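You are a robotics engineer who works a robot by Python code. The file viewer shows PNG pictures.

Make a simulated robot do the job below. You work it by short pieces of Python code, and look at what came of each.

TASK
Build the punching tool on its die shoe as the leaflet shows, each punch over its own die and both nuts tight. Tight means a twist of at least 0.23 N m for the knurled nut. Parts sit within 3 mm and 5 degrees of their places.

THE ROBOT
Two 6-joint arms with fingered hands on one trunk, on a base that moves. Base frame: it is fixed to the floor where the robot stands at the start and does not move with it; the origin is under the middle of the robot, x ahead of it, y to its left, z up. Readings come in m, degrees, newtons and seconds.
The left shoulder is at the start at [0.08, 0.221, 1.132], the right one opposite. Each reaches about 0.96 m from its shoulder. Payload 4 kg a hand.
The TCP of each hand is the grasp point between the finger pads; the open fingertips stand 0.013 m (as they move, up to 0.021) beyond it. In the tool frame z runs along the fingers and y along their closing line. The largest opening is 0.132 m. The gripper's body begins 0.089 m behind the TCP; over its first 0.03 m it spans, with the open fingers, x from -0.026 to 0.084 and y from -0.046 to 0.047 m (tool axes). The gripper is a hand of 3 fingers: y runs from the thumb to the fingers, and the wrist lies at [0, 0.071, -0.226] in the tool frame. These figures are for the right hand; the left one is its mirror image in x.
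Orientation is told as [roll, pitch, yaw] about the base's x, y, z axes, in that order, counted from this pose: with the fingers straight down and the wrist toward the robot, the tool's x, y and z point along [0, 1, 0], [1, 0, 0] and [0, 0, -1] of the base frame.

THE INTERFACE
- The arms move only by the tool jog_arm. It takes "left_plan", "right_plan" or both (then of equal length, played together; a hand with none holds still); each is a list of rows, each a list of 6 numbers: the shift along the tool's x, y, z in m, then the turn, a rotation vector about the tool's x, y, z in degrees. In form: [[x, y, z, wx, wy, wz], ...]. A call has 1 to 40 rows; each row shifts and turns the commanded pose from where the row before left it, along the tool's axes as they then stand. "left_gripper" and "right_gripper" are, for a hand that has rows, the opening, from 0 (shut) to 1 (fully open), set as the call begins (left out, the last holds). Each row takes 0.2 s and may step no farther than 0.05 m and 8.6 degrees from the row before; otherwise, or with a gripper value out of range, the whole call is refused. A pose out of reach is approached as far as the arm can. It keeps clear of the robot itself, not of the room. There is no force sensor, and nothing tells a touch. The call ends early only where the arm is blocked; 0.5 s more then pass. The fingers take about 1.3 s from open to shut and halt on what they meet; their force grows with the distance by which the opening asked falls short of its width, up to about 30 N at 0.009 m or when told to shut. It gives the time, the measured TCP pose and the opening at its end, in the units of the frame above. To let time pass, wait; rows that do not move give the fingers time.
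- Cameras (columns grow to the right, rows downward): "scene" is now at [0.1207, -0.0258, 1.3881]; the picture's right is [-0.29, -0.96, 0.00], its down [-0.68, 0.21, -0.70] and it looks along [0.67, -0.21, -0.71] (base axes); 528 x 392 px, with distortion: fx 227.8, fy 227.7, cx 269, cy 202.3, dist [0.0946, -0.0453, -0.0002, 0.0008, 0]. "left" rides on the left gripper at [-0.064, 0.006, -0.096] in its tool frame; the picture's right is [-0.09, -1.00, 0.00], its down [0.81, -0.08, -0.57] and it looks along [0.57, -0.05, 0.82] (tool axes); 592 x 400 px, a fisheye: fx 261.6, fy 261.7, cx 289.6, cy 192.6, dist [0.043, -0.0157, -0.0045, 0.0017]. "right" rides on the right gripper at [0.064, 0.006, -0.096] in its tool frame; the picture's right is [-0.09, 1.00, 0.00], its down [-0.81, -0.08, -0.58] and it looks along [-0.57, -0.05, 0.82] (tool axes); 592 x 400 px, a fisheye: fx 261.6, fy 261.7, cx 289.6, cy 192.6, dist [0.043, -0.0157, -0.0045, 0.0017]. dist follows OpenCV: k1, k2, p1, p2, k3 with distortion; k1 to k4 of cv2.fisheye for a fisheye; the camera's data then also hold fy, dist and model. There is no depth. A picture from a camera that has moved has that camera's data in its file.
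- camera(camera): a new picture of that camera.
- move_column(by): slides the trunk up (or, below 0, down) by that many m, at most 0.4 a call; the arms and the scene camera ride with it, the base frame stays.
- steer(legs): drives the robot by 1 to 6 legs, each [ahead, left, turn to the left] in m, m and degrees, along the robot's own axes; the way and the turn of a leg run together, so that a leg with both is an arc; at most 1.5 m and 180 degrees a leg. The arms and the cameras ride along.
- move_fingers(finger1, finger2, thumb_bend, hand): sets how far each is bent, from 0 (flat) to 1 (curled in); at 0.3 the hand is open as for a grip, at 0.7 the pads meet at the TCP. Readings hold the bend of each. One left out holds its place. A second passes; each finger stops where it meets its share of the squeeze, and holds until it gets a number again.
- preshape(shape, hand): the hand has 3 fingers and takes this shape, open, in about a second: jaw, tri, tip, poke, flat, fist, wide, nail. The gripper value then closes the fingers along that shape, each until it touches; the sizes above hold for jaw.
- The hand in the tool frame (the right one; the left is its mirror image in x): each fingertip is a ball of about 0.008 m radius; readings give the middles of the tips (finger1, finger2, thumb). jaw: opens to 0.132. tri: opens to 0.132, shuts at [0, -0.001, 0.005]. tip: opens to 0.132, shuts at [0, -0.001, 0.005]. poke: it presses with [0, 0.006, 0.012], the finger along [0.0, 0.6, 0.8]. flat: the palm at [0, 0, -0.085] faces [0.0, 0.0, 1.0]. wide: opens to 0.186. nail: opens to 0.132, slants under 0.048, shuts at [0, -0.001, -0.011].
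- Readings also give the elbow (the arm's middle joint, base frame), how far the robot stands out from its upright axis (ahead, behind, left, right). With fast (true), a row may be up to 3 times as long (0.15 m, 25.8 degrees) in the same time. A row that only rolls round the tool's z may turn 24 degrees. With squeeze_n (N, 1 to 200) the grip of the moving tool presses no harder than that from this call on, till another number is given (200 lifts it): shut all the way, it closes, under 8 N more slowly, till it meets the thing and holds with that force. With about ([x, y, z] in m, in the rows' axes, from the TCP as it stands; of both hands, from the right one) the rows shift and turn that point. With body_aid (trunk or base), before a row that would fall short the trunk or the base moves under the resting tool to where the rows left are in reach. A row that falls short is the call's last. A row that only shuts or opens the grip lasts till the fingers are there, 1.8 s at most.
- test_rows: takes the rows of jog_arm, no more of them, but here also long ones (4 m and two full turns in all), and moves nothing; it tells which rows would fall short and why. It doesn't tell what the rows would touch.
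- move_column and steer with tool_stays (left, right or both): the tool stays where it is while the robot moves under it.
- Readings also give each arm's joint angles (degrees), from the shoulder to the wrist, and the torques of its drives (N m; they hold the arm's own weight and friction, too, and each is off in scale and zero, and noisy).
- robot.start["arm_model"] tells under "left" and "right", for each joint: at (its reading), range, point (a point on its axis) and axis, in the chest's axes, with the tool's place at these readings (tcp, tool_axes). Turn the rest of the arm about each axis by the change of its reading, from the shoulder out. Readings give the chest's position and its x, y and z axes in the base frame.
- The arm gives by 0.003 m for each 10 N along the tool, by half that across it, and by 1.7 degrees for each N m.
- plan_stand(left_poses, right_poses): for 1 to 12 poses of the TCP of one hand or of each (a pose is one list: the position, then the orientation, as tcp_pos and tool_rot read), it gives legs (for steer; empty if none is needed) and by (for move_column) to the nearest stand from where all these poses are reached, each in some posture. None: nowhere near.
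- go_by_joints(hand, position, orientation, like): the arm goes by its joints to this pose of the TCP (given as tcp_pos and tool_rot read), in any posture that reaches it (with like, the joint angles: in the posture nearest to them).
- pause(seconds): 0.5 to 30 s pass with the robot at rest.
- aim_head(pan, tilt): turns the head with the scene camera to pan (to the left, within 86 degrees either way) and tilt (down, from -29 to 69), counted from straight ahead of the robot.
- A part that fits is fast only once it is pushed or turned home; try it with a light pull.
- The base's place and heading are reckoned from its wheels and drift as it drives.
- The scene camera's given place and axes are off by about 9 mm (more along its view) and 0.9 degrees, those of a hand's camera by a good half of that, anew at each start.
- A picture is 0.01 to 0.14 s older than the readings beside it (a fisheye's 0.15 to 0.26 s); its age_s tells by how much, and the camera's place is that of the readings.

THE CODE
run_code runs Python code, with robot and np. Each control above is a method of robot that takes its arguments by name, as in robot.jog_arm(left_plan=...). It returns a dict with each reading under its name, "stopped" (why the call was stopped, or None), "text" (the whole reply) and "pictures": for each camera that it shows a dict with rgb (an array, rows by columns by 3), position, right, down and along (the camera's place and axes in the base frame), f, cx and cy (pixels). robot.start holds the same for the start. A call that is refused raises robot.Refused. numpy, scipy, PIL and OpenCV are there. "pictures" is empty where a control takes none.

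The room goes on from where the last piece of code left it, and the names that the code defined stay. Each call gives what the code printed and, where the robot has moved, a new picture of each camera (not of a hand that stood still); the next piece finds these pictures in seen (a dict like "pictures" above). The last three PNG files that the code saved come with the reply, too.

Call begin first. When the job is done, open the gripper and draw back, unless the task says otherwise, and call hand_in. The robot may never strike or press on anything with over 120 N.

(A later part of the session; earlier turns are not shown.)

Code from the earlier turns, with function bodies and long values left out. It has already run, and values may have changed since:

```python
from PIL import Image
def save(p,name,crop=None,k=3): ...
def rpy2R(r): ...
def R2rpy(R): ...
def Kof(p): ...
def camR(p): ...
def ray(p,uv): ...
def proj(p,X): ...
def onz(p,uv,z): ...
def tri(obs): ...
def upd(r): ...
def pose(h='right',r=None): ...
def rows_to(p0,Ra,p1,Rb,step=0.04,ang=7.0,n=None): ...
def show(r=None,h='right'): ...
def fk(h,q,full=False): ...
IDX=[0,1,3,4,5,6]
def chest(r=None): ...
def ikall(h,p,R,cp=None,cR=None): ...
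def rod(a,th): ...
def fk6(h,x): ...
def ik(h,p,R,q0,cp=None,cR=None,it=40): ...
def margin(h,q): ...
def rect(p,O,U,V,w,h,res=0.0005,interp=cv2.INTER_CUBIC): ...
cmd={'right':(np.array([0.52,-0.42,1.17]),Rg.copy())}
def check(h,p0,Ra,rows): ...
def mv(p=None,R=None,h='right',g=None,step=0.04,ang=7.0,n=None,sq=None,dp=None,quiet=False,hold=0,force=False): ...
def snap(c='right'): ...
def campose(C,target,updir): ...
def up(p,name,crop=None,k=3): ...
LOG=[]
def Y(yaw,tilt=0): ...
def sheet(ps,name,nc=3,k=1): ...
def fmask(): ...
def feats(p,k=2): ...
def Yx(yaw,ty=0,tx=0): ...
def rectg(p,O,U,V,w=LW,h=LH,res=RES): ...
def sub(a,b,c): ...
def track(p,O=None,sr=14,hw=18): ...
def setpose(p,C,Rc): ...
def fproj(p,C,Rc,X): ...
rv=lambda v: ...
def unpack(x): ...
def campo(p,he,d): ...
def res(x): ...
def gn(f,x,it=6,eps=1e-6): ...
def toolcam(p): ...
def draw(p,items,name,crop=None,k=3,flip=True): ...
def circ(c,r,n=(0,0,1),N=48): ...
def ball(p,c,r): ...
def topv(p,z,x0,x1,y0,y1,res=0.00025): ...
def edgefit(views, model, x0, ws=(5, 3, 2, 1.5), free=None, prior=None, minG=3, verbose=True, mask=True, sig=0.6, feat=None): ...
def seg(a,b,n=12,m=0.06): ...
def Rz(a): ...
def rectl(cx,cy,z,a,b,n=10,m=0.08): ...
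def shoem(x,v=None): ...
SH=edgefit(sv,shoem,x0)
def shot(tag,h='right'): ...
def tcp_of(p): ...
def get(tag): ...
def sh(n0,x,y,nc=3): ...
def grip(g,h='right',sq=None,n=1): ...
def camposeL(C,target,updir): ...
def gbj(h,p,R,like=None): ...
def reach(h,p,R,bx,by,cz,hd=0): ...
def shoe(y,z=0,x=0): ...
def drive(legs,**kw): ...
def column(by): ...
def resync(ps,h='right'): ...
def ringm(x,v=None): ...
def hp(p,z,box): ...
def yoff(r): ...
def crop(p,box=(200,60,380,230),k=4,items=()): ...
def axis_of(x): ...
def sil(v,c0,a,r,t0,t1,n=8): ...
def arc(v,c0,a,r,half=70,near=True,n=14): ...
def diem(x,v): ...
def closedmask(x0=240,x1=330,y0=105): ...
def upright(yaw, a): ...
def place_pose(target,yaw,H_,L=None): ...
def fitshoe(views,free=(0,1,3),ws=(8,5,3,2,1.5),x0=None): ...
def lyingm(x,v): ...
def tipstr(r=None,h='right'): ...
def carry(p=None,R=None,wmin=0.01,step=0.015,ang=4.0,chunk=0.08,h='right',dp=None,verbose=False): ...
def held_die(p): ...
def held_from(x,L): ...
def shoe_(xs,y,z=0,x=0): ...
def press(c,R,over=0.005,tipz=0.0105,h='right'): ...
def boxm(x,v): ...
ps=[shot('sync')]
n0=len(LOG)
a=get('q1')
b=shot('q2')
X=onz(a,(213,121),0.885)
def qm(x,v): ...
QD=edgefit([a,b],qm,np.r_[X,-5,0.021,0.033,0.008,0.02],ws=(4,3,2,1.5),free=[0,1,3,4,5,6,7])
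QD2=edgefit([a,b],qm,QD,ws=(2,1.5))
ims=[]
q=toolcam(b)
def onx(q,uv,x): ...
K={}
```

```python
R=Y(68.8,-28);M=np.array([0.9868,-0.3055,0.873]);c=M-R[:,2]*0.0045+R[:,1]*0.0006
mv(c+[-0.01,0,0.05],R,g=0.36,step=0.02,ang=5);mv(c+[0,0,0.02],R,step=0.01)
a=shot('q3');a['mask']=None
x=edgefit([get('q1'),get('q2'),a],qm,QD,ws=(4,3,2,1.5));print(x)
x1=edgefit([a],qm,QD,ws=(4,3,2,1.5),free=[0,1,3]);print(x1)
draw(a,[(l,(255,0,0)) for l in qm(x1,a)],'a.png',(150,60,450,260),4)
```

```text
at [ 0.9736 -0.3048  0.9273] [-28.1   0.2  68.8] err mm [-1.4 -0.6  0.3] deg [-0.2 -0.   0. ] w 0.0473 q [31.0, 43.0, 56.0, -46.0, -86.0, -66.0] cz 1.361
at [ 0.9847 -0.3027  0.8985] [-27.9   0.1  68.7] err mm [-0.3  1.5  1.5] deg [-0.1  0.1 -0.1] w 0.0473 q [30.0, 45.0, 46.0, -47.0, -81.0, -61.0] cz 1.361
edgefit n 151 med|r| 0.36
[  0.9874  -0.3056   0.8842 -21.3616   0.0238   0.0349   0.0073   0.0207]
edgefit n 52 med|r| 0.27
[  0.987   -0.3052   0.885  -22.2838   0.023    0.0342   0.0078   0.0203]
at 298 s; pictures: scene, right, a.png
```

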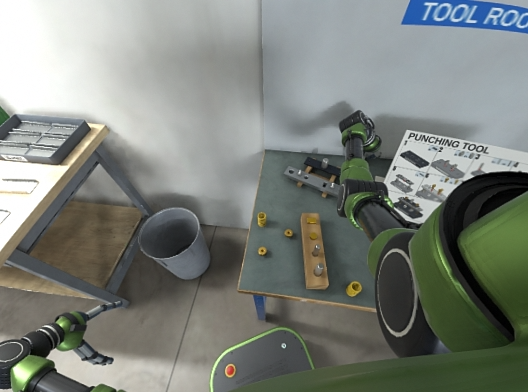

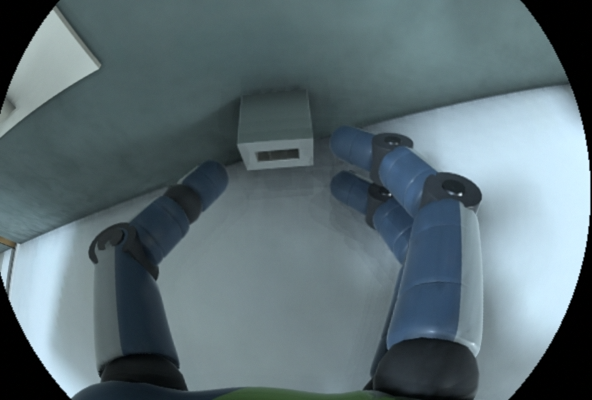

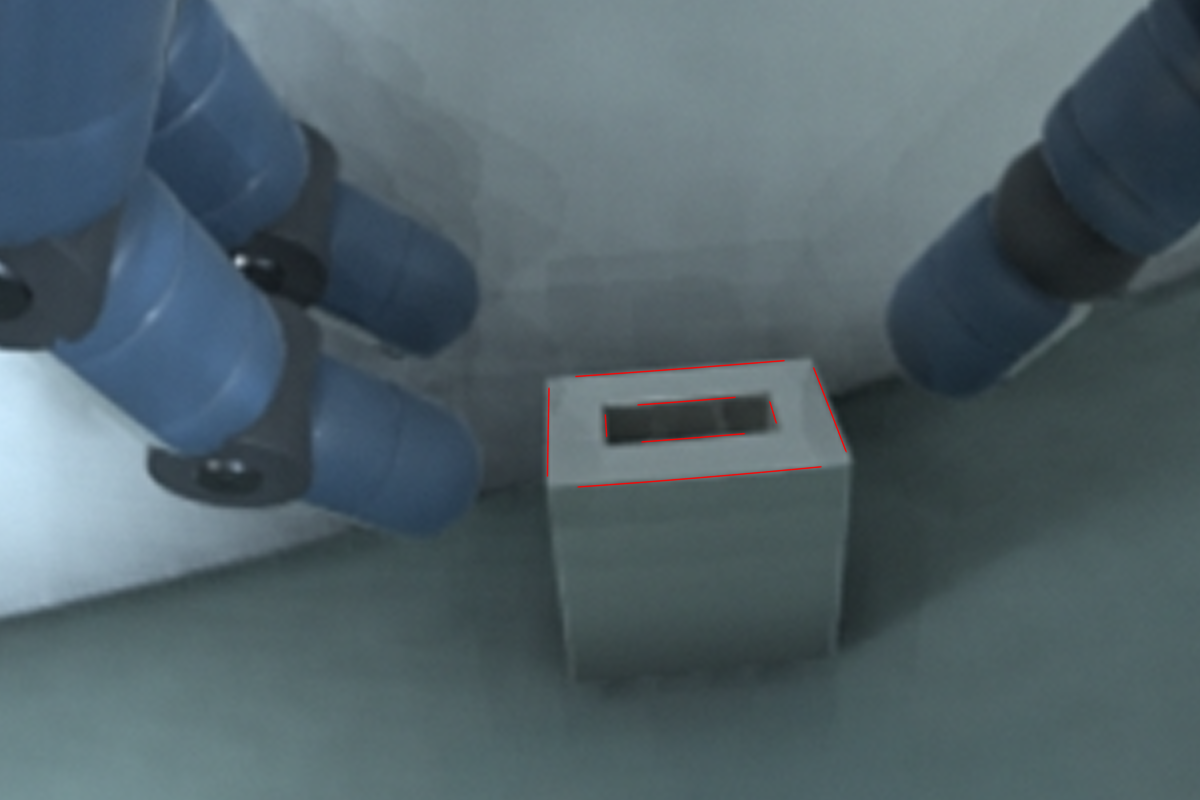

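```python
R=Y(68.2,-28);M=np.array([0.9870,-0.3055,0.873]);c=M-R[:,2]*0.0045+R[:,1]*0.0006
mv(c,R,step=0.005);ps=[shot('pre')]
grip(0,sq=20);print(tipstr());ps.append(shot('c'))
mv(dp=[-0.002,0,0.004]);upd(robot.pause(seconds=3));print(tipstr());ps.append(shot('h'))
Image.fromarray(np.hstack([crop(v,(210,90,360,240),3.5) for v in ps])).save('a.png')
```

```text
at [ 0.9846 -0.3051  0.8773] [-27.9   0.2  68.4] err mm [-0.7 -0.9  0.3] deg [-0.1  0.2  0.2] w 0.0473 q [30.0, 46.0, 41.0, -47.0, -79.0, -58.0] cz 1.361
t301.4 w30.1 [[11.9, 22.9, 5.5], [-12.0, 23.1, 5.1], [-0.2, -21.9, 3.1]]
at [ 0.9832 -0.3042  0.8798] [-27.9   0.3  68.4] err mm [-0.1 -0.  -1.2] deg [-0.2  0.2  0.2] w 0.0301 q [30.0, 46.0, 43.0, -47.0, -79.0, -58.0] cz 1.361
t306.0 w30.0 [[11.9, 22.9, 5.5], [-12.0, 23.1, 5.1], [-0.2, -21.9, 3.1]]
at 307 s; pictures: scene, right, a.png
```

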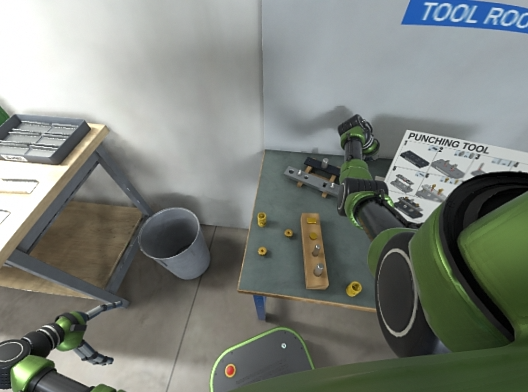

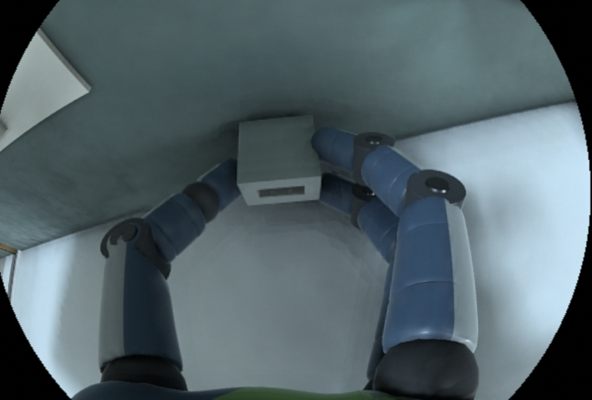

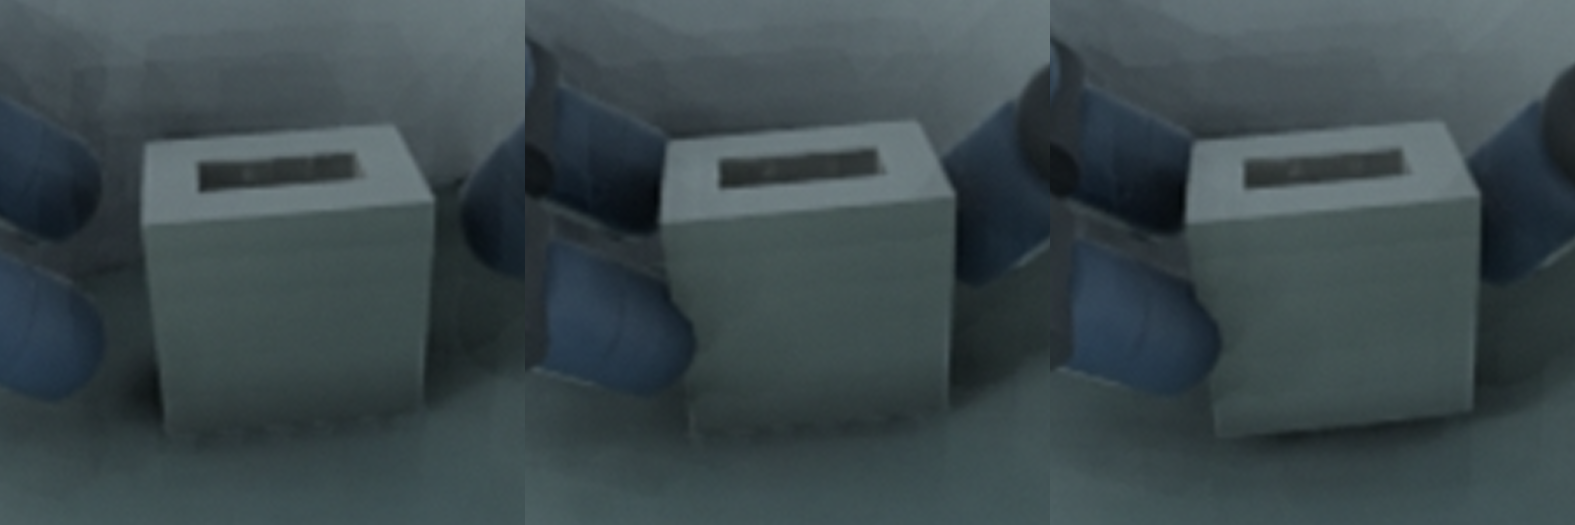

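```python
carry([0.97,-0.29,0.92],step=0.008,wmin=0.02)
carry([0.92,-0.24,0.945],Y(85,-28),step=0.01,wmin=0.02)
carry([0.68,-0.225,0.945],Y(100,-28),step=0.012,wmin=0.02)
carry([0.63,-0.235,0.90],Y(110,-28),step=0.01,wmin=0.02)
cp,cR=chest()
for yaw in (110,120,130,135): print(yaw,reach('right',[0.63,-0.235,0.877],Y(yaw,-28),0.1113,0.0308,1.361,24.8))
for yaw in (40,50,60,70,90,140,150): print(yaw,[reach('right',[0.63,-0.235,0.88],Y(yaw),0.1113,0.0308,cz,24.8) for cz in (1.45,1.55)])
```

```text
at [ 0.9695 -0.29    0.9215] [-27.9   0.2  68.4] err mm [-0.5  0.   1.5] deg [-0.1  0.2  0.2] w 0.0302 q [29.0, 42.0, 57.0, -46.0, -87.0, -65.0] cz 1.361
   t308.2 w30.2 [[11.9, 22.9, 5.5], [-12.2, 22.1, 5.0], [0.0, -23.8, 3.8]]
at [ 0.92   -0.2405  0.946 ] [-27.7   0.3  84.7] err mm [ 0.  -0.5  1. ] deg [-0.3  0.3 -0.3] w 0.0302 q [27.0, 29.0, 84.0, -42.0, -88.0, -84.0] cz 1.361
   t311.1 w30.2 [[11.9, 22.4, 4.5], [-12.2, 22.1, 5.0], [0.0, -23.8, 3.8]]
at [ 0.6804 -0.2221  0.9455] [-27.9   0.1  99.8] err mm [0.4 2.9 0.5] deg [-0.1  0.1 -0.2] w 0.0302 q [32.0, -8.0, 132.0, -31.0, -87.0, -105.0] cz 1.3612
   t317.9 w30.2 [[11.9, 22.4, 4.5], [-12.2, 22.1, 5.0], [0.0, -23.8, 3.8]]
at [ 0.6286 -0.2333  0.9019] [-27.9   0.1 109.7] err mm [-1.4  1.7  1.9] deg [-0.1  0.1 -0.3] w 0.0302 q [41.0, -19.0, 133.0, -19.0, -71.0, -116.0] cz 1.3612
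   t320.3 w30.2 [[11.9, 22.4, 4.5], [-12.2, 22.1, 5.0], [0.0, -23.8, 3.8]]
110 (17, [41, -20, 130, -20, -66, -115], 1.0)
120 (18, [46, -19, 129, -8, -63, -130], 0.99)
130 (19, [51, -18, 128, 4, -63, -146], 0.99)
135 (19, [53, -17, 127, 10, -64, -153], 0.99)
40 [None, (5, [32, 6, 77, -30, -110, -51], 1.18)]
50 [None, (9, [31, 5, 79, -34, -106, -59], 1.18)]
60 [(1, [30, 2, 99, -40, -114, -78], 1.08), (14, [30, 3, 81, -37, -101, -67], 1.18)]
70 [(7, [29, 0, 101, -41, -108, -86], 1.08), (20, [30, 1, 83, -39, -95, -75], 1.18)]
90 [(19, [29, -4, 105, -40, -96, -101], 1.07), (32, [29, -3, 88, -40, -83, -90], 1.17)]
140 [(24, [35, -11, 113, -21, -67, -148], 1.08), (32, [35, -11, 95, -25, -51, -140], 1.17)]
150 [(12, [37, -12, 113, -13, -63, -160], 1.08), (17, [37, -11, 96, -16, -47, -155], 1.18)]
at 320 s; pictures: scene, right
```

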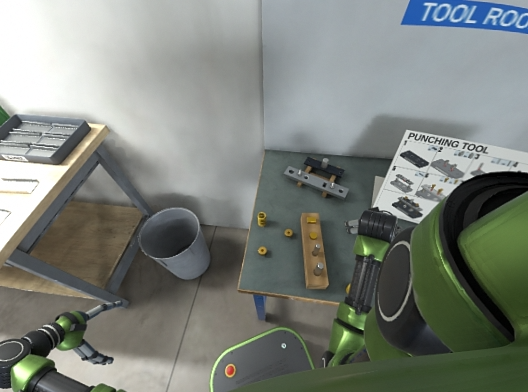

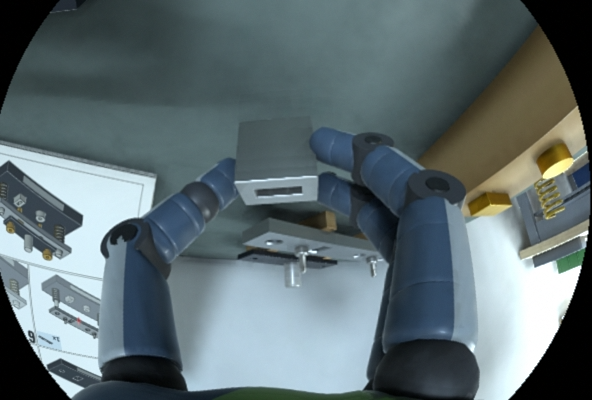

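```python
carry([0.63,-0.235,0.89],Y(140,-28),step=0.01,wmin=0.02)
carry([0.63,-0.235,0.8765],step=0.004,wmin=0.02);a=shot('down');print(a['tq'])
grip(0.27);grip(0.38);b=shot('rel')
mv(dp=[0,0,0.04],step=0.015);c_=shot('up')
Image.fromarray(np.hstack([crop(v,(210,50,360,240),3.5) for v in (a,b,c_)])).save('a.png')
column(0.19)
```

```text
at [ 0.6297 -0.233   0.8918] [-27.7   0.  139.7] err mm [-0.3  2.   1.8] deg [-0.2  0.2 -0.3] w 0.0302 q [54.0, -15.0, 129.0, 14.0, -68.0, -159.0] cz 1.3612
   t323.3 w30.2 [[11.9, 22.4, 4.5], [-12.2, 22.1, 5.0], [0.0, -23.8, 3.8]]
at [ 0.6303 -0.2344  0.8783] [-27.8   0.1 139.6] err mm [0.3 0.6 1.8] deg [-0.2  0.1 -0.4] w 0.0302 q [55.0, -16.0, 127.0, 15.0, -66.0, -160.0] cz 1.3612
   t324.4 w30.2 [[11.9, 22.4, 4.5], [-12.2, 22.1, 5.0], [0.0, -23.8, 3.8]]
[-1.07  4.3  -0.69  7.61  0.22  0.45  0.25]
at [ 0.6301 -0.2324  0.9178] [-27.7   0.1 139.6] err mm [0.1 2.6 1.3] deg [-0.3  0.1 -0.4] w 0.0505 q [54.0, -14.0, 132.0, 14.0, -73.0, -157.0] cz 1.3612
right resid [-1.2  0.7  0.5]
left resid [ 5.3 -2.  -1.2]
[0.1107, 0.0295, 1.5491] None
at 332 s; pictures: scene, right, left, a.png
```

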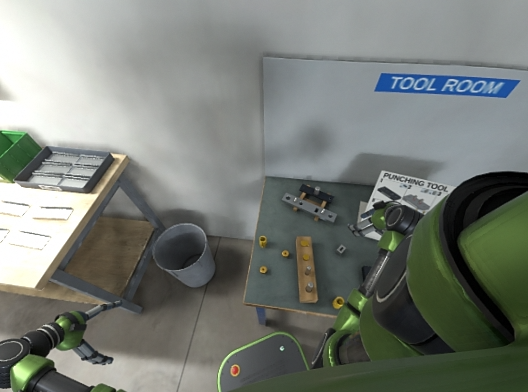

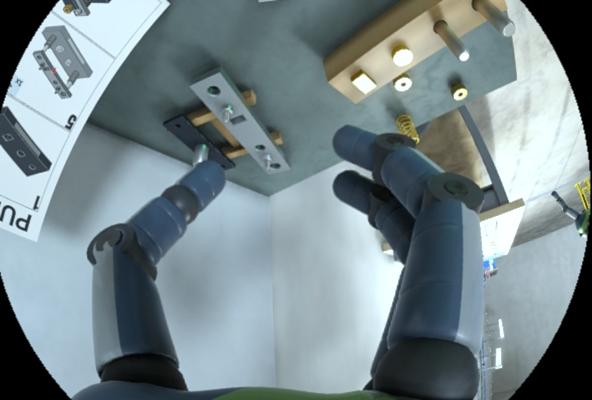

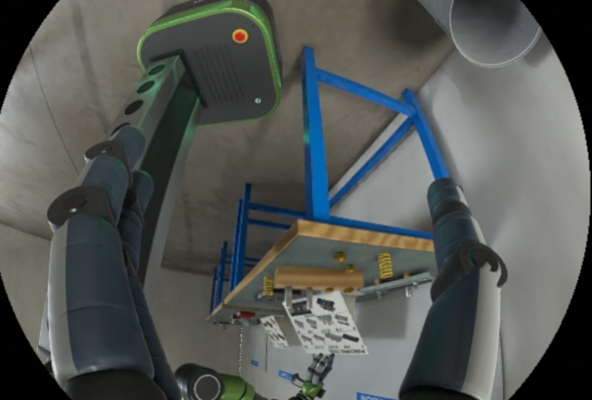

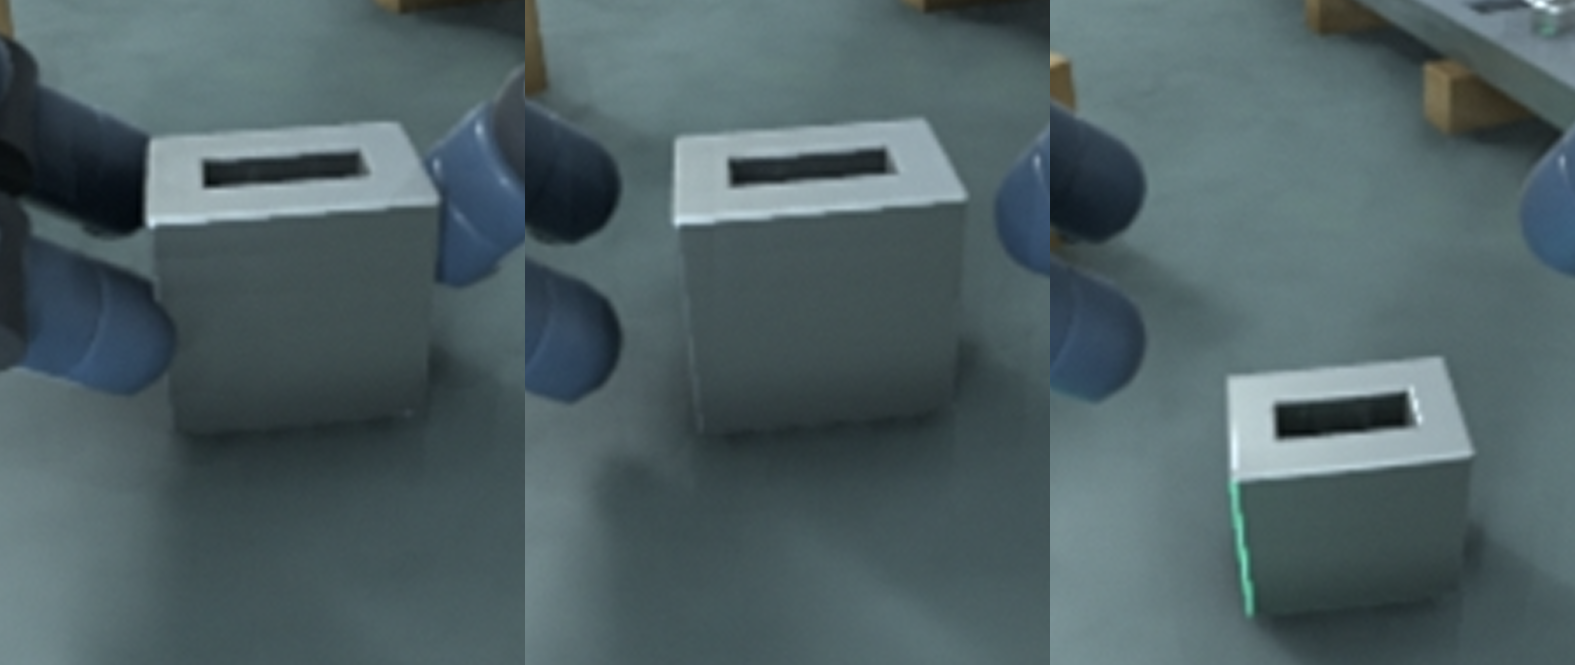

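```python
mv([0.63,-0.235,0.96],Y(100,-10));mv([0.63,-0.235,0.93],Y(70));a=shot('qa');mv([0.63,-0.235,0.905],Y(52),g=0.3);b=shot('qb')
for v in (a,b,c_): v['mask']=None
x=QD.copy();x[:4]=[0.632,-0.233,0.885,50]
x=edgefit([c_,a,b],qm,x,ws=(6,4,3,2,1.5),free=[0,1,3]);x=edgefit([c_,a,b],qm,x,ws=(2,1.5));print(x);QD=x
resync([a,b])
Image.fromarray(np.hstack([crop(v,(220,70,350,200),5,[(l,(255,0,0)) for l in qm(x,v)]) for v in (a,b)])).save('a.png')
```

```text
at [ 0.6303 -0.2333  0.9614] [-10.    0.2  99.7] err mm [0.3 1.7 1.4] deg [-0.2 -0.  -0.3] w 0.0505 q [31.0, -12.0, 110.0, -37.0, -79.0, -101.0] cz 1.5491
at [ 0.6304 -0.2346  0.9313] [ 0.   0.3 69.9] err mm [0.4 0.4 1.3] deg [-0.3  0.1 -0.1] w 0.0505 q [29.0, -0.0, 94.0, -40.0, -103.0, -80.0] cz 1.5491
at [ 0.6315 -0.2351  0.9072] [-0.2  0.3 52.1] err mm [ 1.5 -0.1  2.2] deg [-0.4  0.   0.1] w 0.0396 q [31.0, 3.0, 86.0, -36.0, -109.0, -64.0] cz 1.5485
edgefit n 126 med|r| 0.22
edgefit n 139 med|r| 0.24
[ 0.6306 -0.2346  0.8855 49.4984  0.0223  0.0341  0.0083  0.0203]
resync [0.8 0.6 1.8] [-0.3   0.06  0.01]
at 338 s; pictures: scene, right, a.png
```

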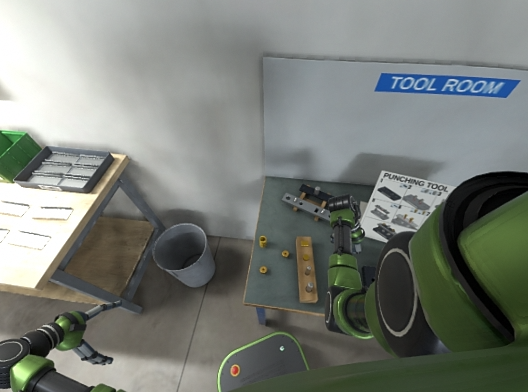

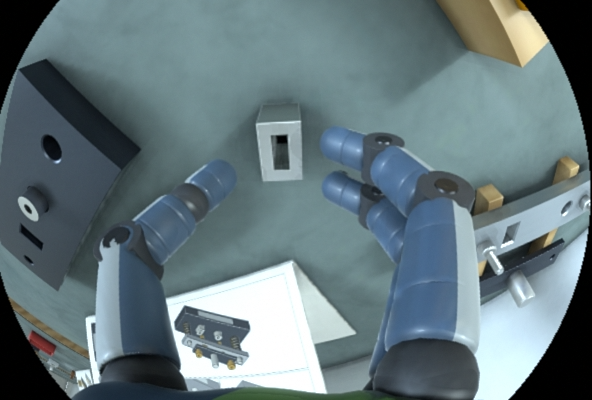

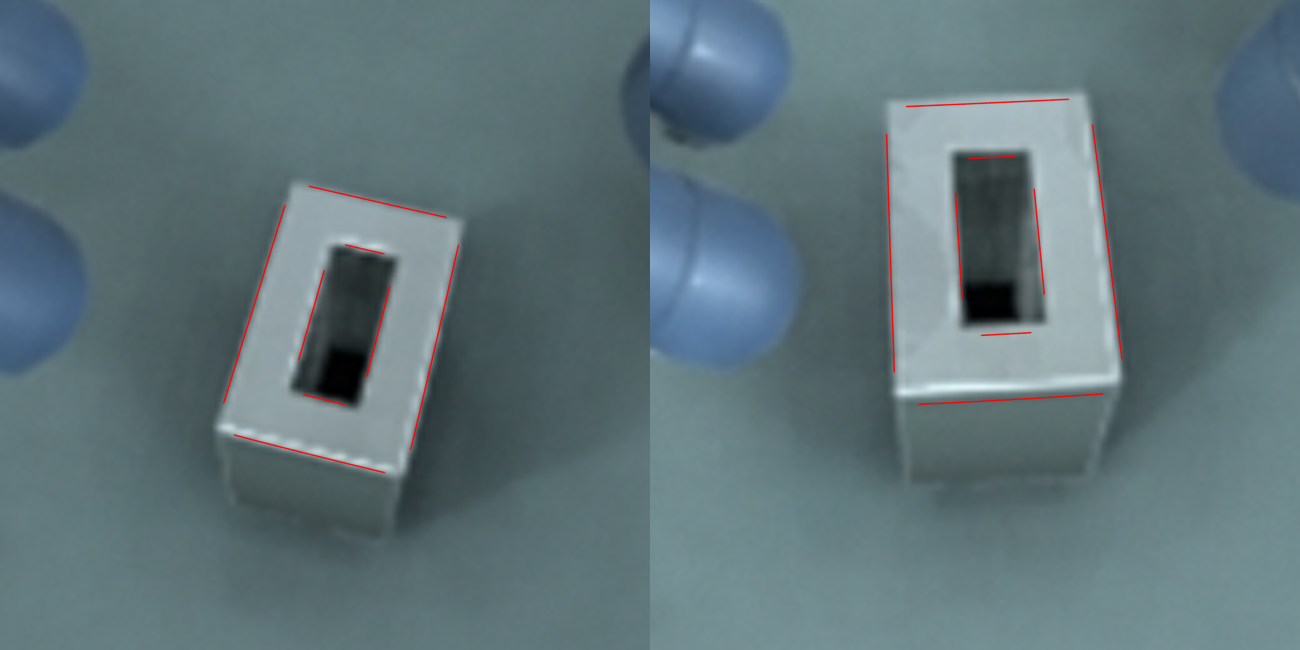

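```python
R=Y(49.5);c=np.array([QD[0]+0.0003,QD[1]-0.0003,0.882])+R[:,1]*0.0006
mv(c+[0,0,0.015],R);mv(c,R,step=0.005);ps=[shot('pre')]
grip(0,sq=20);print(tipstr());ps.append(shot('c'))
mv(dp=[0,0,0.004]);upd(robot.pause(seconds=3));print(tipstr());ps.append(shot('h'))
def hq(x,v):
    R=rv(x[3:6]);a,b,L=0.034,0.022,0.035
    ls=rectl(0,0,0,a,b,8,0.1)+rectl(0,0,0,0.020,0.008,5,0.2)+[seg([a/2,-b/2,L],[a/2,b/2,L],8,0.1),seg([a/2,-b/2,0.012],[a/2,-b/2,L],6,0.05),seg([a/2,b/2,0.024],[a/2,b/2,L],4,0.05)]
    return [l@R.T+x[:3] for l in ls]
def held_q(p,x0=(0,0,-0.003,0,0,0)):
    q=toolcam(p);q['mask']=None
    x=edgefit([q],hq,x0,ws=(5,3,2,1.5),minG=2,prior=lambda y:[(y[2]+0.003)/0.002,y[4]/0.03],verbose=False);return x,q
ims=[]
for p in ps:
    x,q=held_q(p);print(p['tag'],(x[:3]*1000).round(1),np.degrees(x[3:6]).round(1));ims.append(crop(q,(220,100,350,230),4,[(l,(255,0,0)) for l in hq(x,q)]))
Image.fromarray(np.hstack(ims)).save('a.png')
```

```text
at [ 0.6321 -0.2338  0.8959] [ 0.3  0.1 49.4] err mm [ 0.8  0.6 -1.1] deg [ 0.1  0.3 -0.1] w 0.0396 q [31.0, 4.0, 83.0, -34.0, -109.0, -61.0] cz 1.5485
at [ 0.6303 -0.2343  0.8821] [ 0.3  0.  49.4] err mm [-1.   0.1  0.1] deg [ 0.2  0.2 -0.1] w 0.0396 q [31.0, 4.0, 80.0, -34.0, -107.0, -59.0] cz 1.5485
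t341.6 w19.8 [[11.8, 18.7, 5.3], [-12.2, 18.2, 5.4], [-0.3, -15.5, 3.1]]
at [ 0.6297 -0.2334  0.886 ] [ 0.3  0.  49.4] err mm [-1.6  1.   0. ] deg [ 0.2  0.2 -0.1] w 0.0198 q [31.0, 4.0, 81.0, -34.0, -107.0, -60.0] cz 1.5485
t346.4 w19.9 [[12.0, 17.3, 5.1], [-11.9, 18.2, 3.9], [0.4, -15.5, 3.4]]
pre [-0.6 -0.4 -2.6] [ 1.2 -2.2  0.2]
c [-0.7  1.2 -3.5] [ 1.8 -2.  -0.2]
h [ 0.   1.  -4.6] [ 2.  -0.9 -0.5]
at 347 s; pictures: scene, right, a.png
```

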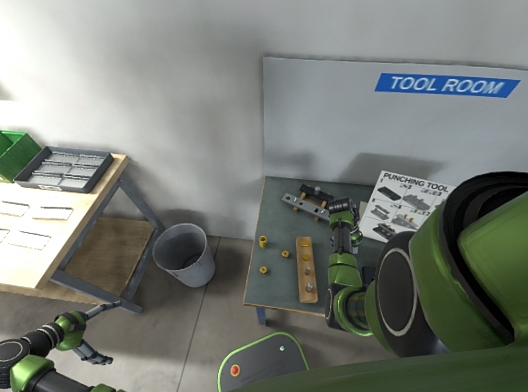

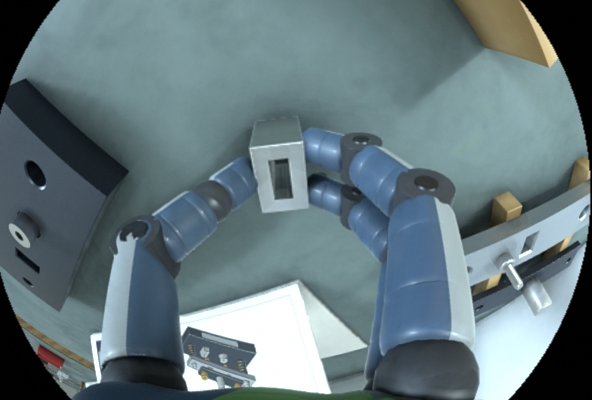

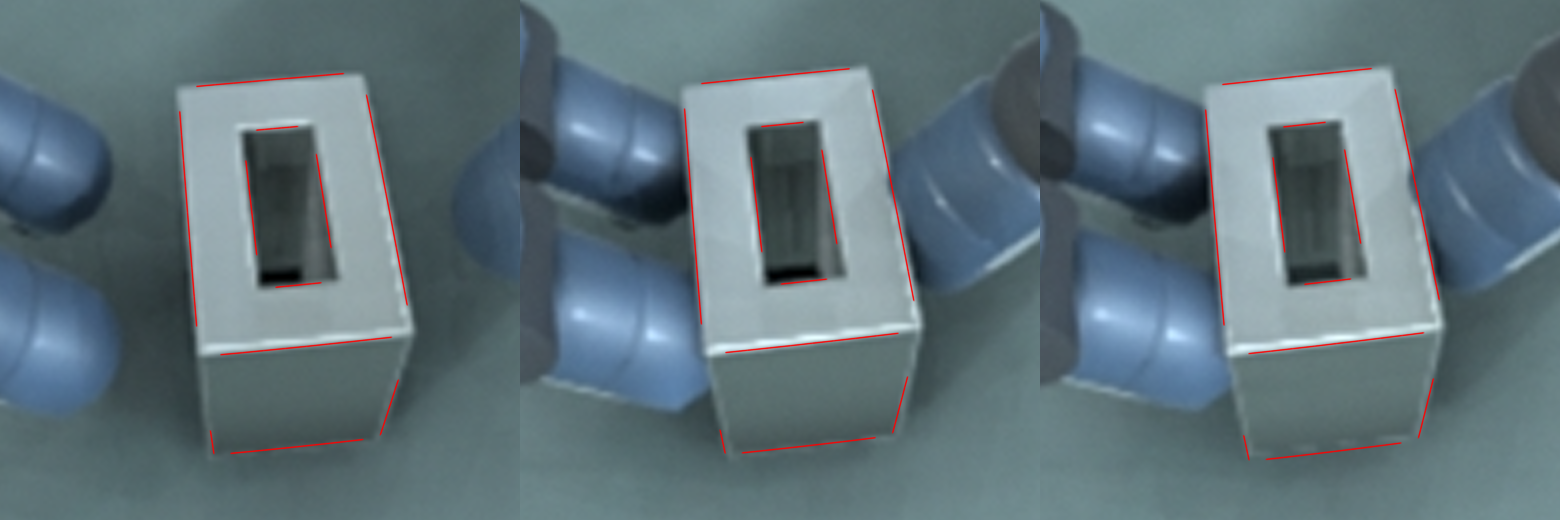

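```python
HELD=dict(c=np.array([-0.0005,0.001,-0.0036]),a=axis_of(np.radians([0,-0.7])),L=0.035)
carry(dp=[0,0,0.055],step=0.008)
p,R=place_pose(shoe(-0.04,0.028),SH[3]+90,HELD)
carry([0.56,-0.38,p[2]],Y(75),step=0.012);carry(p,R,step=0.012)
a=shot('q_hi');a['mask']=closedmask(y0=100)
xa=fitshoe([a])
SH[:2]=xa[:2];SH[3]=xa[3]
p,R=place_pose(shoe(-0.04,0.005),SH[3]+90+0.3,HELD);carry(p,R,step=0.008)
b=shot('q_lo');b['mask']=closedmask(y0=100)
xb=fitshoe([b]);x,q=held_q(b);print((x[:3]*1000).round(1),np.degrees(x[3:6]).round(1))
pt,Rt=tcp_of(b);bot=pt+Rt@(x[:3]+rv(x[3:6])[:,2]*0.035);print('bottom - pocket',(bot-shoe_(xb,-0.04))*1000, 'nominal',(pt+Rt@(HELD['c']+HELD['a']*0.035)-shoe_(xb,-0.04))*1000,R2rpy(Rt@rv(x[3:6])))
draw(b,[(l,(255,0,0)) for l in shoem(xb)],'a.png',(120,30,460,230),4)
```

```text
at [ 0.6304 -0.2346  0.9413] [ 0.3  0.  49.4] err mm [-0.9 -0.2  0.3] deg [ 0.2  0.2 -0.1] w 0.0197 q [31.0, 3.0, 92.0, -36.0, -115.0, -66.0] cz 1.5485
   t348.7 w19.7 [[12.0, 17.3, 5.1], [-12.0, 17.6, 4.2], [0.4, -15.5, 3.4]]
at [ 0.5592 -0.3805  0.9403] [ 0.1  0.1 75. ] err mm [-0.8 -0.5  0.2] deg [-0.1  0.1 -0. ] w 0.0196 q [55.0, -5.0, 100.0, -39.0, -84.0, -105.0] cz 1.55
   t353.4 w19.6 [[12.0, 17.3, 5.1], [-12.0, 17.6, 4.2], [0.4, -15.5, 3.4]]
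at [ 0.5075 -0.4933  0.9384] [ 0.3 -0.8 87.5] err mm [-0.2 -0.9 -1.7] deg [ 0.1  0.3 -0.3] w 0.0196 q [76.0, -2.0, 97.0, -28.0, -66.0, -134.0] cz 1.55
   t357.3 w19.6 [[12.0, 17.3, 5.1], [-12.0, 17.6, 4.2], [0.3, -16.4, 3.7]]
edgefit n 100 med|r| 0.24
shoe [ 0.5077 -0.4526  0.8807 -2.6246]
at [ 0.5044 -0.4916  0.9148] [ 0.3 -0.8 87.5] err mm [-1.   1.9 -2.3] deg [ 0.1  0.3 -0.2] w 0.0196 q [76.0, -2.0, 93.0, -28.0, -63.0, -132.0] cz 1.55
   t358.9 w19.6 [[12.0, 17.3, 5.1], [-12.0, 17.6, 4.2], [0.3, -16.4, 3.7]]
edgefit n 90 med|r| 0.27
shoe [ 0.5081 -0.4512  0.8807 -2.5938]
[ 0.1  0.1 -4.2] [ 1.3 -2.8 -0.2]
bottom - pocket [ 0.1242 -0.7387  3.4662] nominal [-0.9542  0.5093  2.8078] [-2.4984  0.4416 87.7502]
at 359 s; pictures: scene, right, a.png
```

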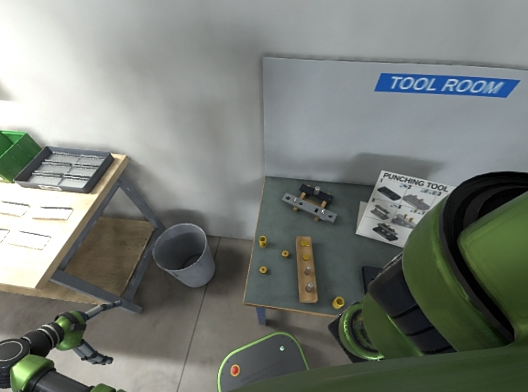

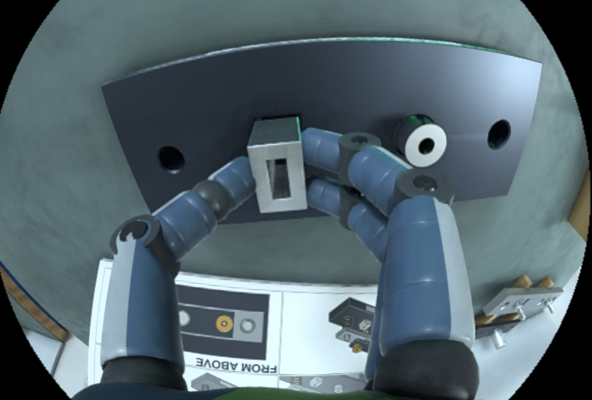

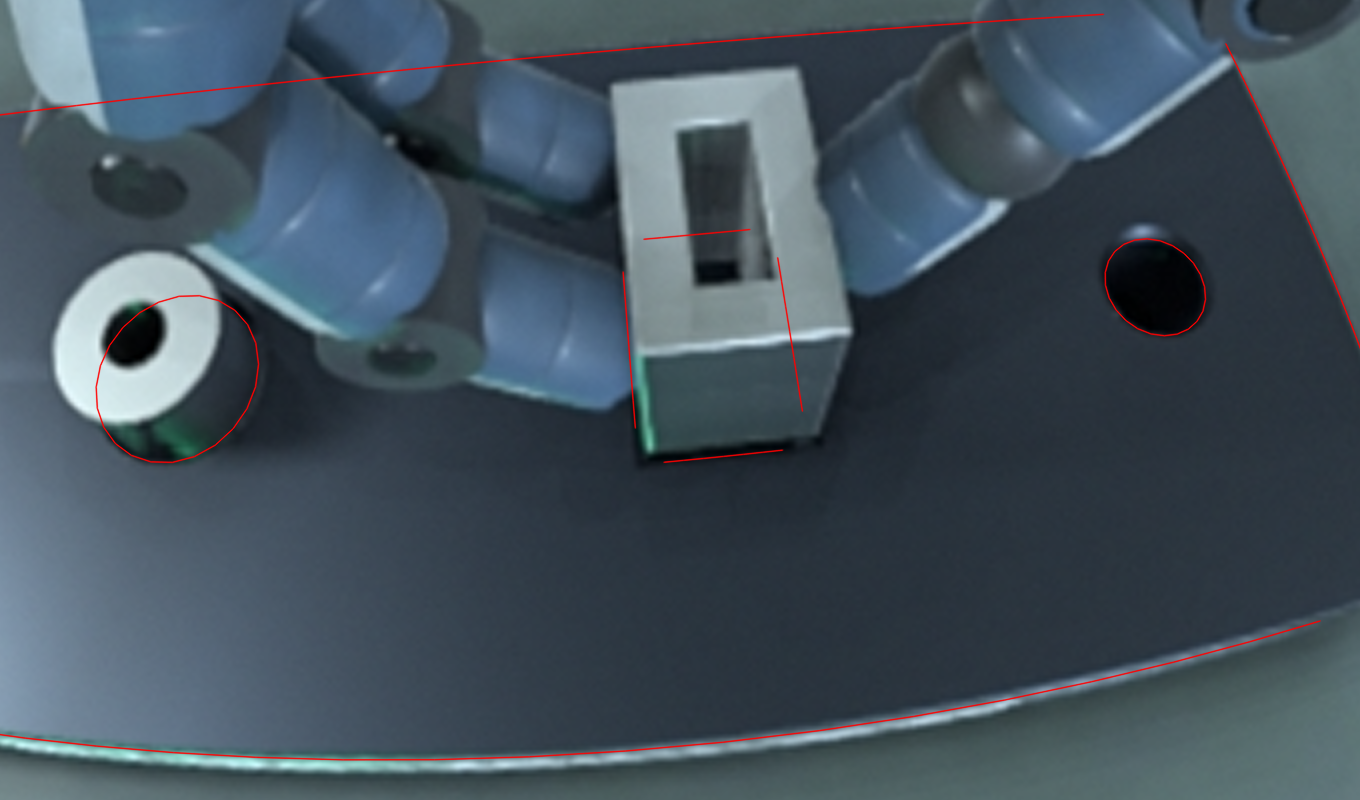

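```python
def fz(r,tq0,h='right'):
    q=np.array(r[h+'_joint angles']);T,RT,A,Pn=fk6(h,q[IDX])
    lev=np.cross(A,T-Pn)[:,2];d=(np.array(r[h+'_joint torques'])-tq0)[IDX]
    i=[1,2];return -float(d[i]@lev[i]/(lev[i]@lev[i]))
def down(dist,step=0.002,fmax=5,h='right',tq0=None,verbose=True):
    if tq0 is None: tq0=np.array(upd(robot.pause(seconds=0.5))[h+'_joint torques'])
    n=int(np.ceil(dist/step-1e-6));out=[]
    for i in range(n):
        r=mv(dp=[0,0,-dist/n],h=h,quiet=True);f=fz(r,tq0,h);out.append((round(cmd[h][0][2],4),round((r[h+'_tcp_pos'][2]-cmd[h][0][2])*1000,1),round(f,1)))
        if f>fmax: break
    if verbose: print('  down',[(float(a),float(b),c) for a,b,c in out],tipstr(h=h))
    return f<=fmax,tq0
mv(dp=[0.0005,0.0007,-0.001])
ok,tq=down(0.0185);print(ok);a=shot('q_in')
draw(a,[],'a.png',(170,50,410,230),4)
```

```text
at [ 0.5038 -0.4925  0.9151] [ 0.3 -0.8 87.5] err mm [-2.1  0.3 -1. ] deg [ 0.1  0.3 -0.2] w 0.0196 q [76.0, -2.0, 93.0, -28.0, -63.0, -132.0] cz 1.55
  down [(0.9143, -2.9, -0.8), (0.9124, -2.2, -0.9), (0.9106, -0.6, 1.3), (0.9087, -0.7, 2.6), (0.9069, -0.3, 2.1), (0.905, -0.3, 3.8), (0.9032, -2.3, 1.7), (0.9013, -0.1, 4.2), (0.8995, 0.8, 4.1), (0.8976, -0.3, 3.8)] t366.0 w18.4 [[11.7, 16.2, 5.0], [-11.8, 15.7, 3.8], [0.3, -16.9, 3.9]]
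True
at 366 s; pictures: scene, right, a.png
```

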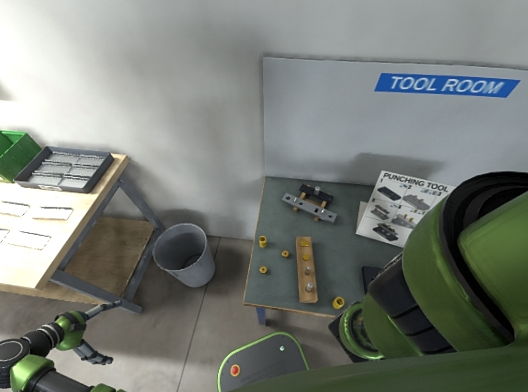

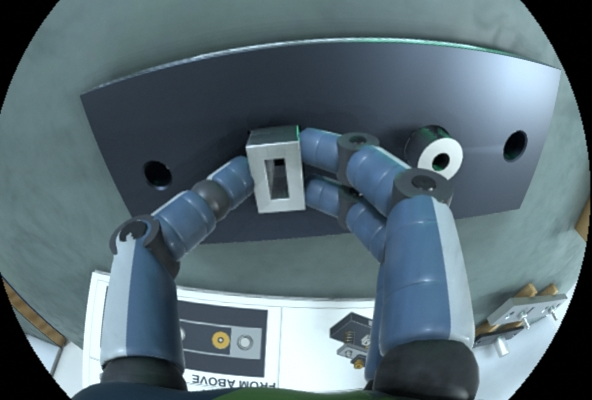

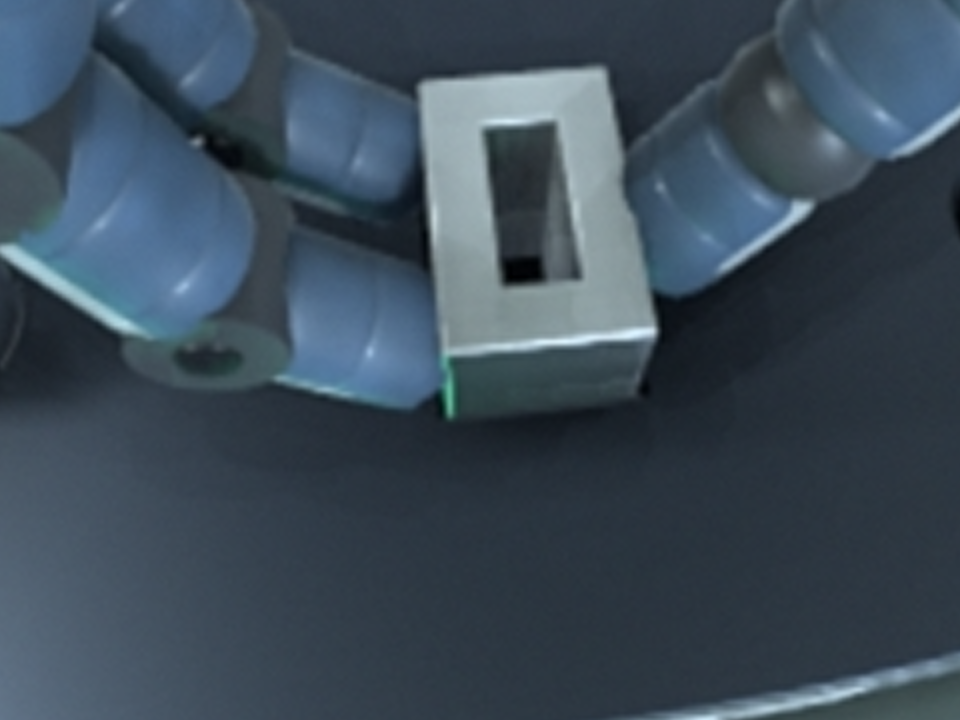

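```python
down(0.002,tq0=tq,fmax=8)
grip(0.19);grip(0.3);mv(dp=[0,0,0.03],step=0.015);a=shot('rel');a['mask']=None
x=QD.copy();x[:4]=np.r_[shoe(-0.04,0.0145),SH[3]+90]
x=edgefit([a],qm,x,ws=(5,3,2,1.5),free=[0,1,3]);print(x)
press(x[:3],Y(87.5),0.004)
mv(shoe(-0.02,0.06,-0.02),Y(85,-35),g=0.34,sq=20);b=shot('side');b['mask']=None
xs=fitshoe([b],free=(0,1,3),ws=(5,3,2,1.5))
x=edgefit([a,b],qm,x,ws=(3,2,1.5),free=[0,1,2,3]);print(x,(x[:3]-shoe_(xs,-0.04))*1000)
draw(b,[],'a.png',(130,20,430,170),5)
```

```text
down [(0.8956, 0.1, 4.6)] t367.1 w18.3 [[11.7, 16.2, 5.0], [-11.8, 15.7, 3.8], [0.3, -16.9, 3.9]]
at [ 0.5052 -0.4907  0.9236] [ 0.3 -0.8 87.5] err mm [-0.7  2.1 -2. ] deg [ 0.1  0.3 -0.2] w 0.0397 q [76.0, -2.0, 94.0, -28.0, -64.0, -133.0] cz 1.5484
edgefit n 52 med|r| 0.21
[ 0.5062 -0.4919  0.8952 87.7013  0.0223  0.0341  0.0083  0.0203]
  cmd 0.0  act 1.2 [-1.17  9.52 -0.66  5.36 -0.28  0.31  0.26] t374.5 w0.0 [[11.7, 3.7, 4.0], [-12.1, 2.9, 4.0], [0.7, -3.8, 3.1]]
  cmd -2.0  act 0.9 [-0.65  6.87 -0.83  4.28 -0.2   0.11  0.18] t375.5 w0.0 [[11.7, 3.7, 4.0], [-12.6, 2.1, 4.6], [0.7, -3.8, 3.1]]
  cmd -4.0  act 0.3 [-0.45  6.08 -0.6   2.9  -0.31  0.22  0.16] t376.5 w0.0 [[11.7, 3.7, 4.0], [-12.6, 2.1, 4.6], [0.7, -3.8, 3.1]]
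at [ 0.4853 -0.4704  0.9402] [-35.   -0.3  84.7] err mm [-1.5  1.3 -0.5] deg [ 0.3 -0.  -0.3] w 0.0446 q [96.0, -17.0, 104.0, 13.0, -38.0, -149.0] cz 1.55
edgefit n 109 med|r| 0.54
shoe [ 0.5075 -0.4542  0.8807 -2.4839]
edgefit n 75 med|r| 0.24
[ 0.5059 -0.4918  0.8959 87.7052  0.0223  0.0341  0.0083  0.0203] [ 0.1536  2.3794 15.1654]
at 380 s; pictures: scene, right, a.png
```

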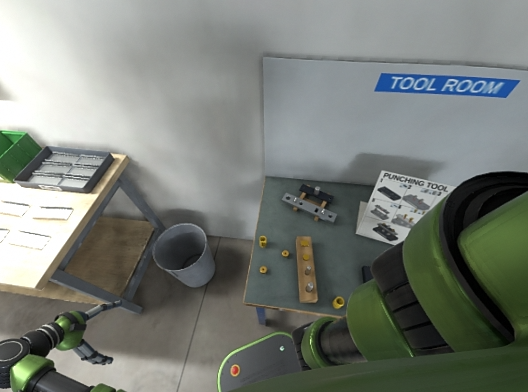

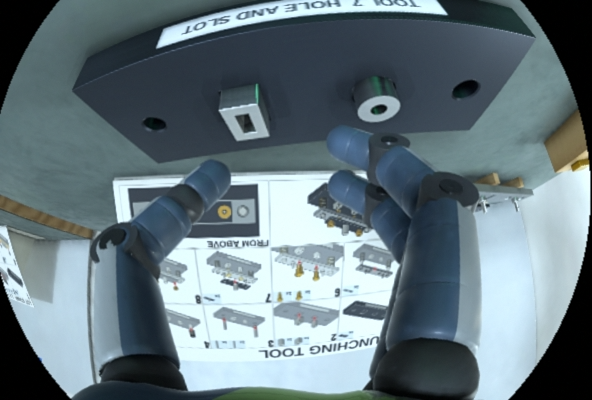

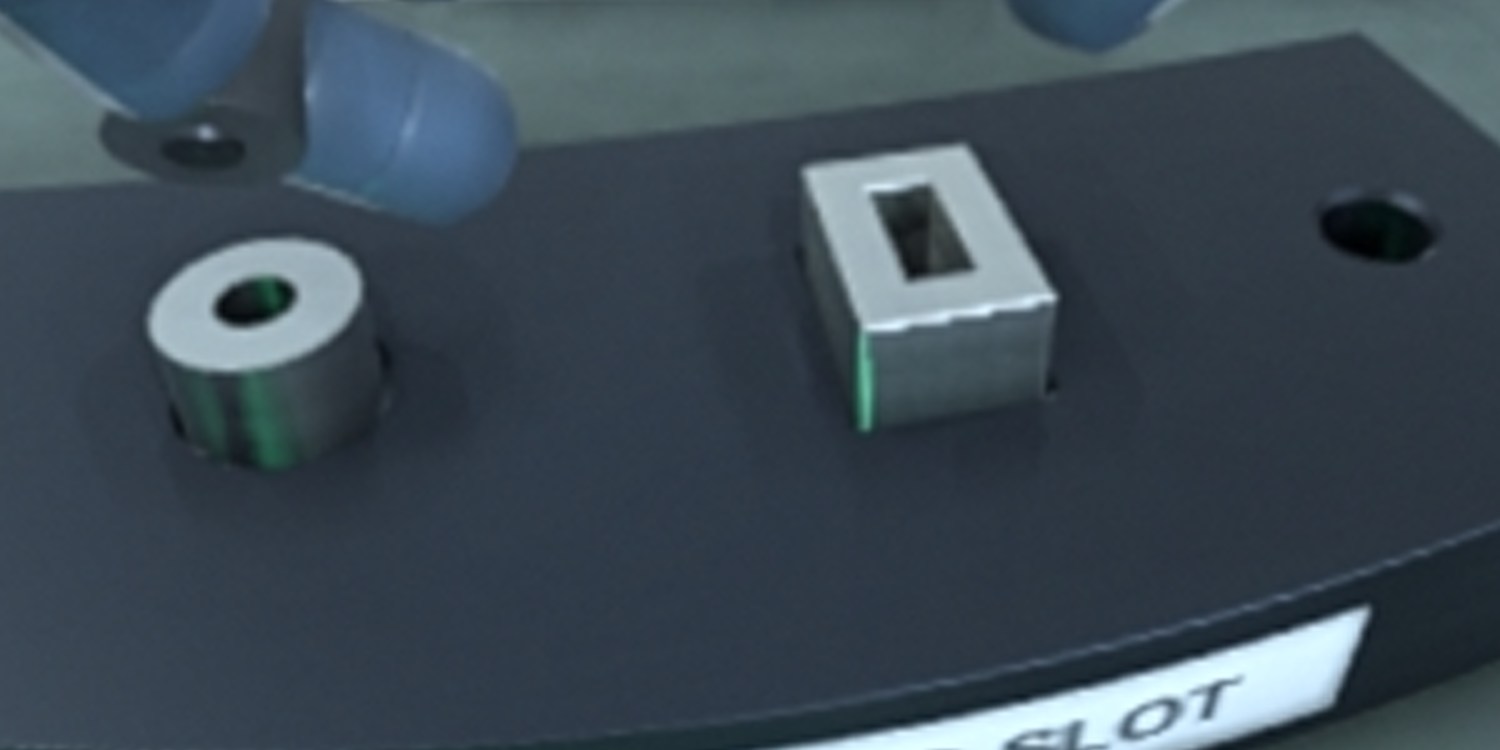

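```python
mv([0.56,-0.30,1.06],Y(100,-10))
drive([[0,0,-24.8],[-0.08,-0.03,0]])
ps=[shot('sync')];resync(ps)
print([reach('right',[0.455,-0.085,z],Y(y),0.03,0,1.55) for z in (0.95,1.03) for y in (110,130)])
n0=len(LOG)
for p,R in [([0.52,-0.10,1.04],Y(120)),([0.47,-0.07,1.02],Y(150)),([0.47,-0.16,1.02],Y(115,-25))]:
    mv(p,R);shot('pil')
resync(LOG[n0:])
sheet(LOG[n0:],'a.png')
```

```text
at [ 0.5578 -0.2997  1.0597] [-10.   -0.4  99.7] err mm [-2.2  0.3 -0.3] deg [ 0.4  0.1 -0.3] w 0.0443 q [49.0, -17.0, 131.0, -28.0, -83.0, -124.0] cz 1.55
base [ 0.1081  0.0312 24.8   ] -> [0.0303 0.0036 0.3   ] None
right resid [-0.3  0.2 -0.6]
left resid [ 5.1 -5.9 -1.6]
resync [-2.2 -2.  -1. ] [ 0.42 -0.1  -0.42]
[(12, [-32, 0, 96, -40, -103, -85], 1.18), (25, [-32, -4, 100, -39, -90, -100], 1.17), (2, [-32, 1, 108, -43, -113, -94], 1.18), (15, [-32, -2, 112, -40, -100, -109], 1.17)]
at [ 0.5202 -0.099   1.0408] [  0.1   0.2 120.1] err mm [0.2 1.  0.8] deg [-0.2 -0.   0.1] w 0.0443 q [-26.0, 7.0, 104.0, -41.0, -103.0, -106.0] cz 1.5478
at [ 0.4716 -0.0696  1.0205] [  0.2   0.  149.8] err mm [1.6 0.4 0.5] deg [-0.2  0.1 -0.2] w 0.0443 q [-32.0, -4.0, 112.0, -35.0, -88.0, -123.0] cz 1.5478
at [ 0.47   -0.1585  1.0198] [-25.   0. 115.] err mm [ 0.   1.5 -0.2] deg [ 0. -0.  0.] w 0.0443 q [-19.0, -19.0, 122.0, -38.0, -78.0, -87.0] cz 1.5485
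resync [0.1 1.4 0.5] [-0.09 -0.01 -0.04]
at 394 s; pictures: scene, right, left, a.png
```

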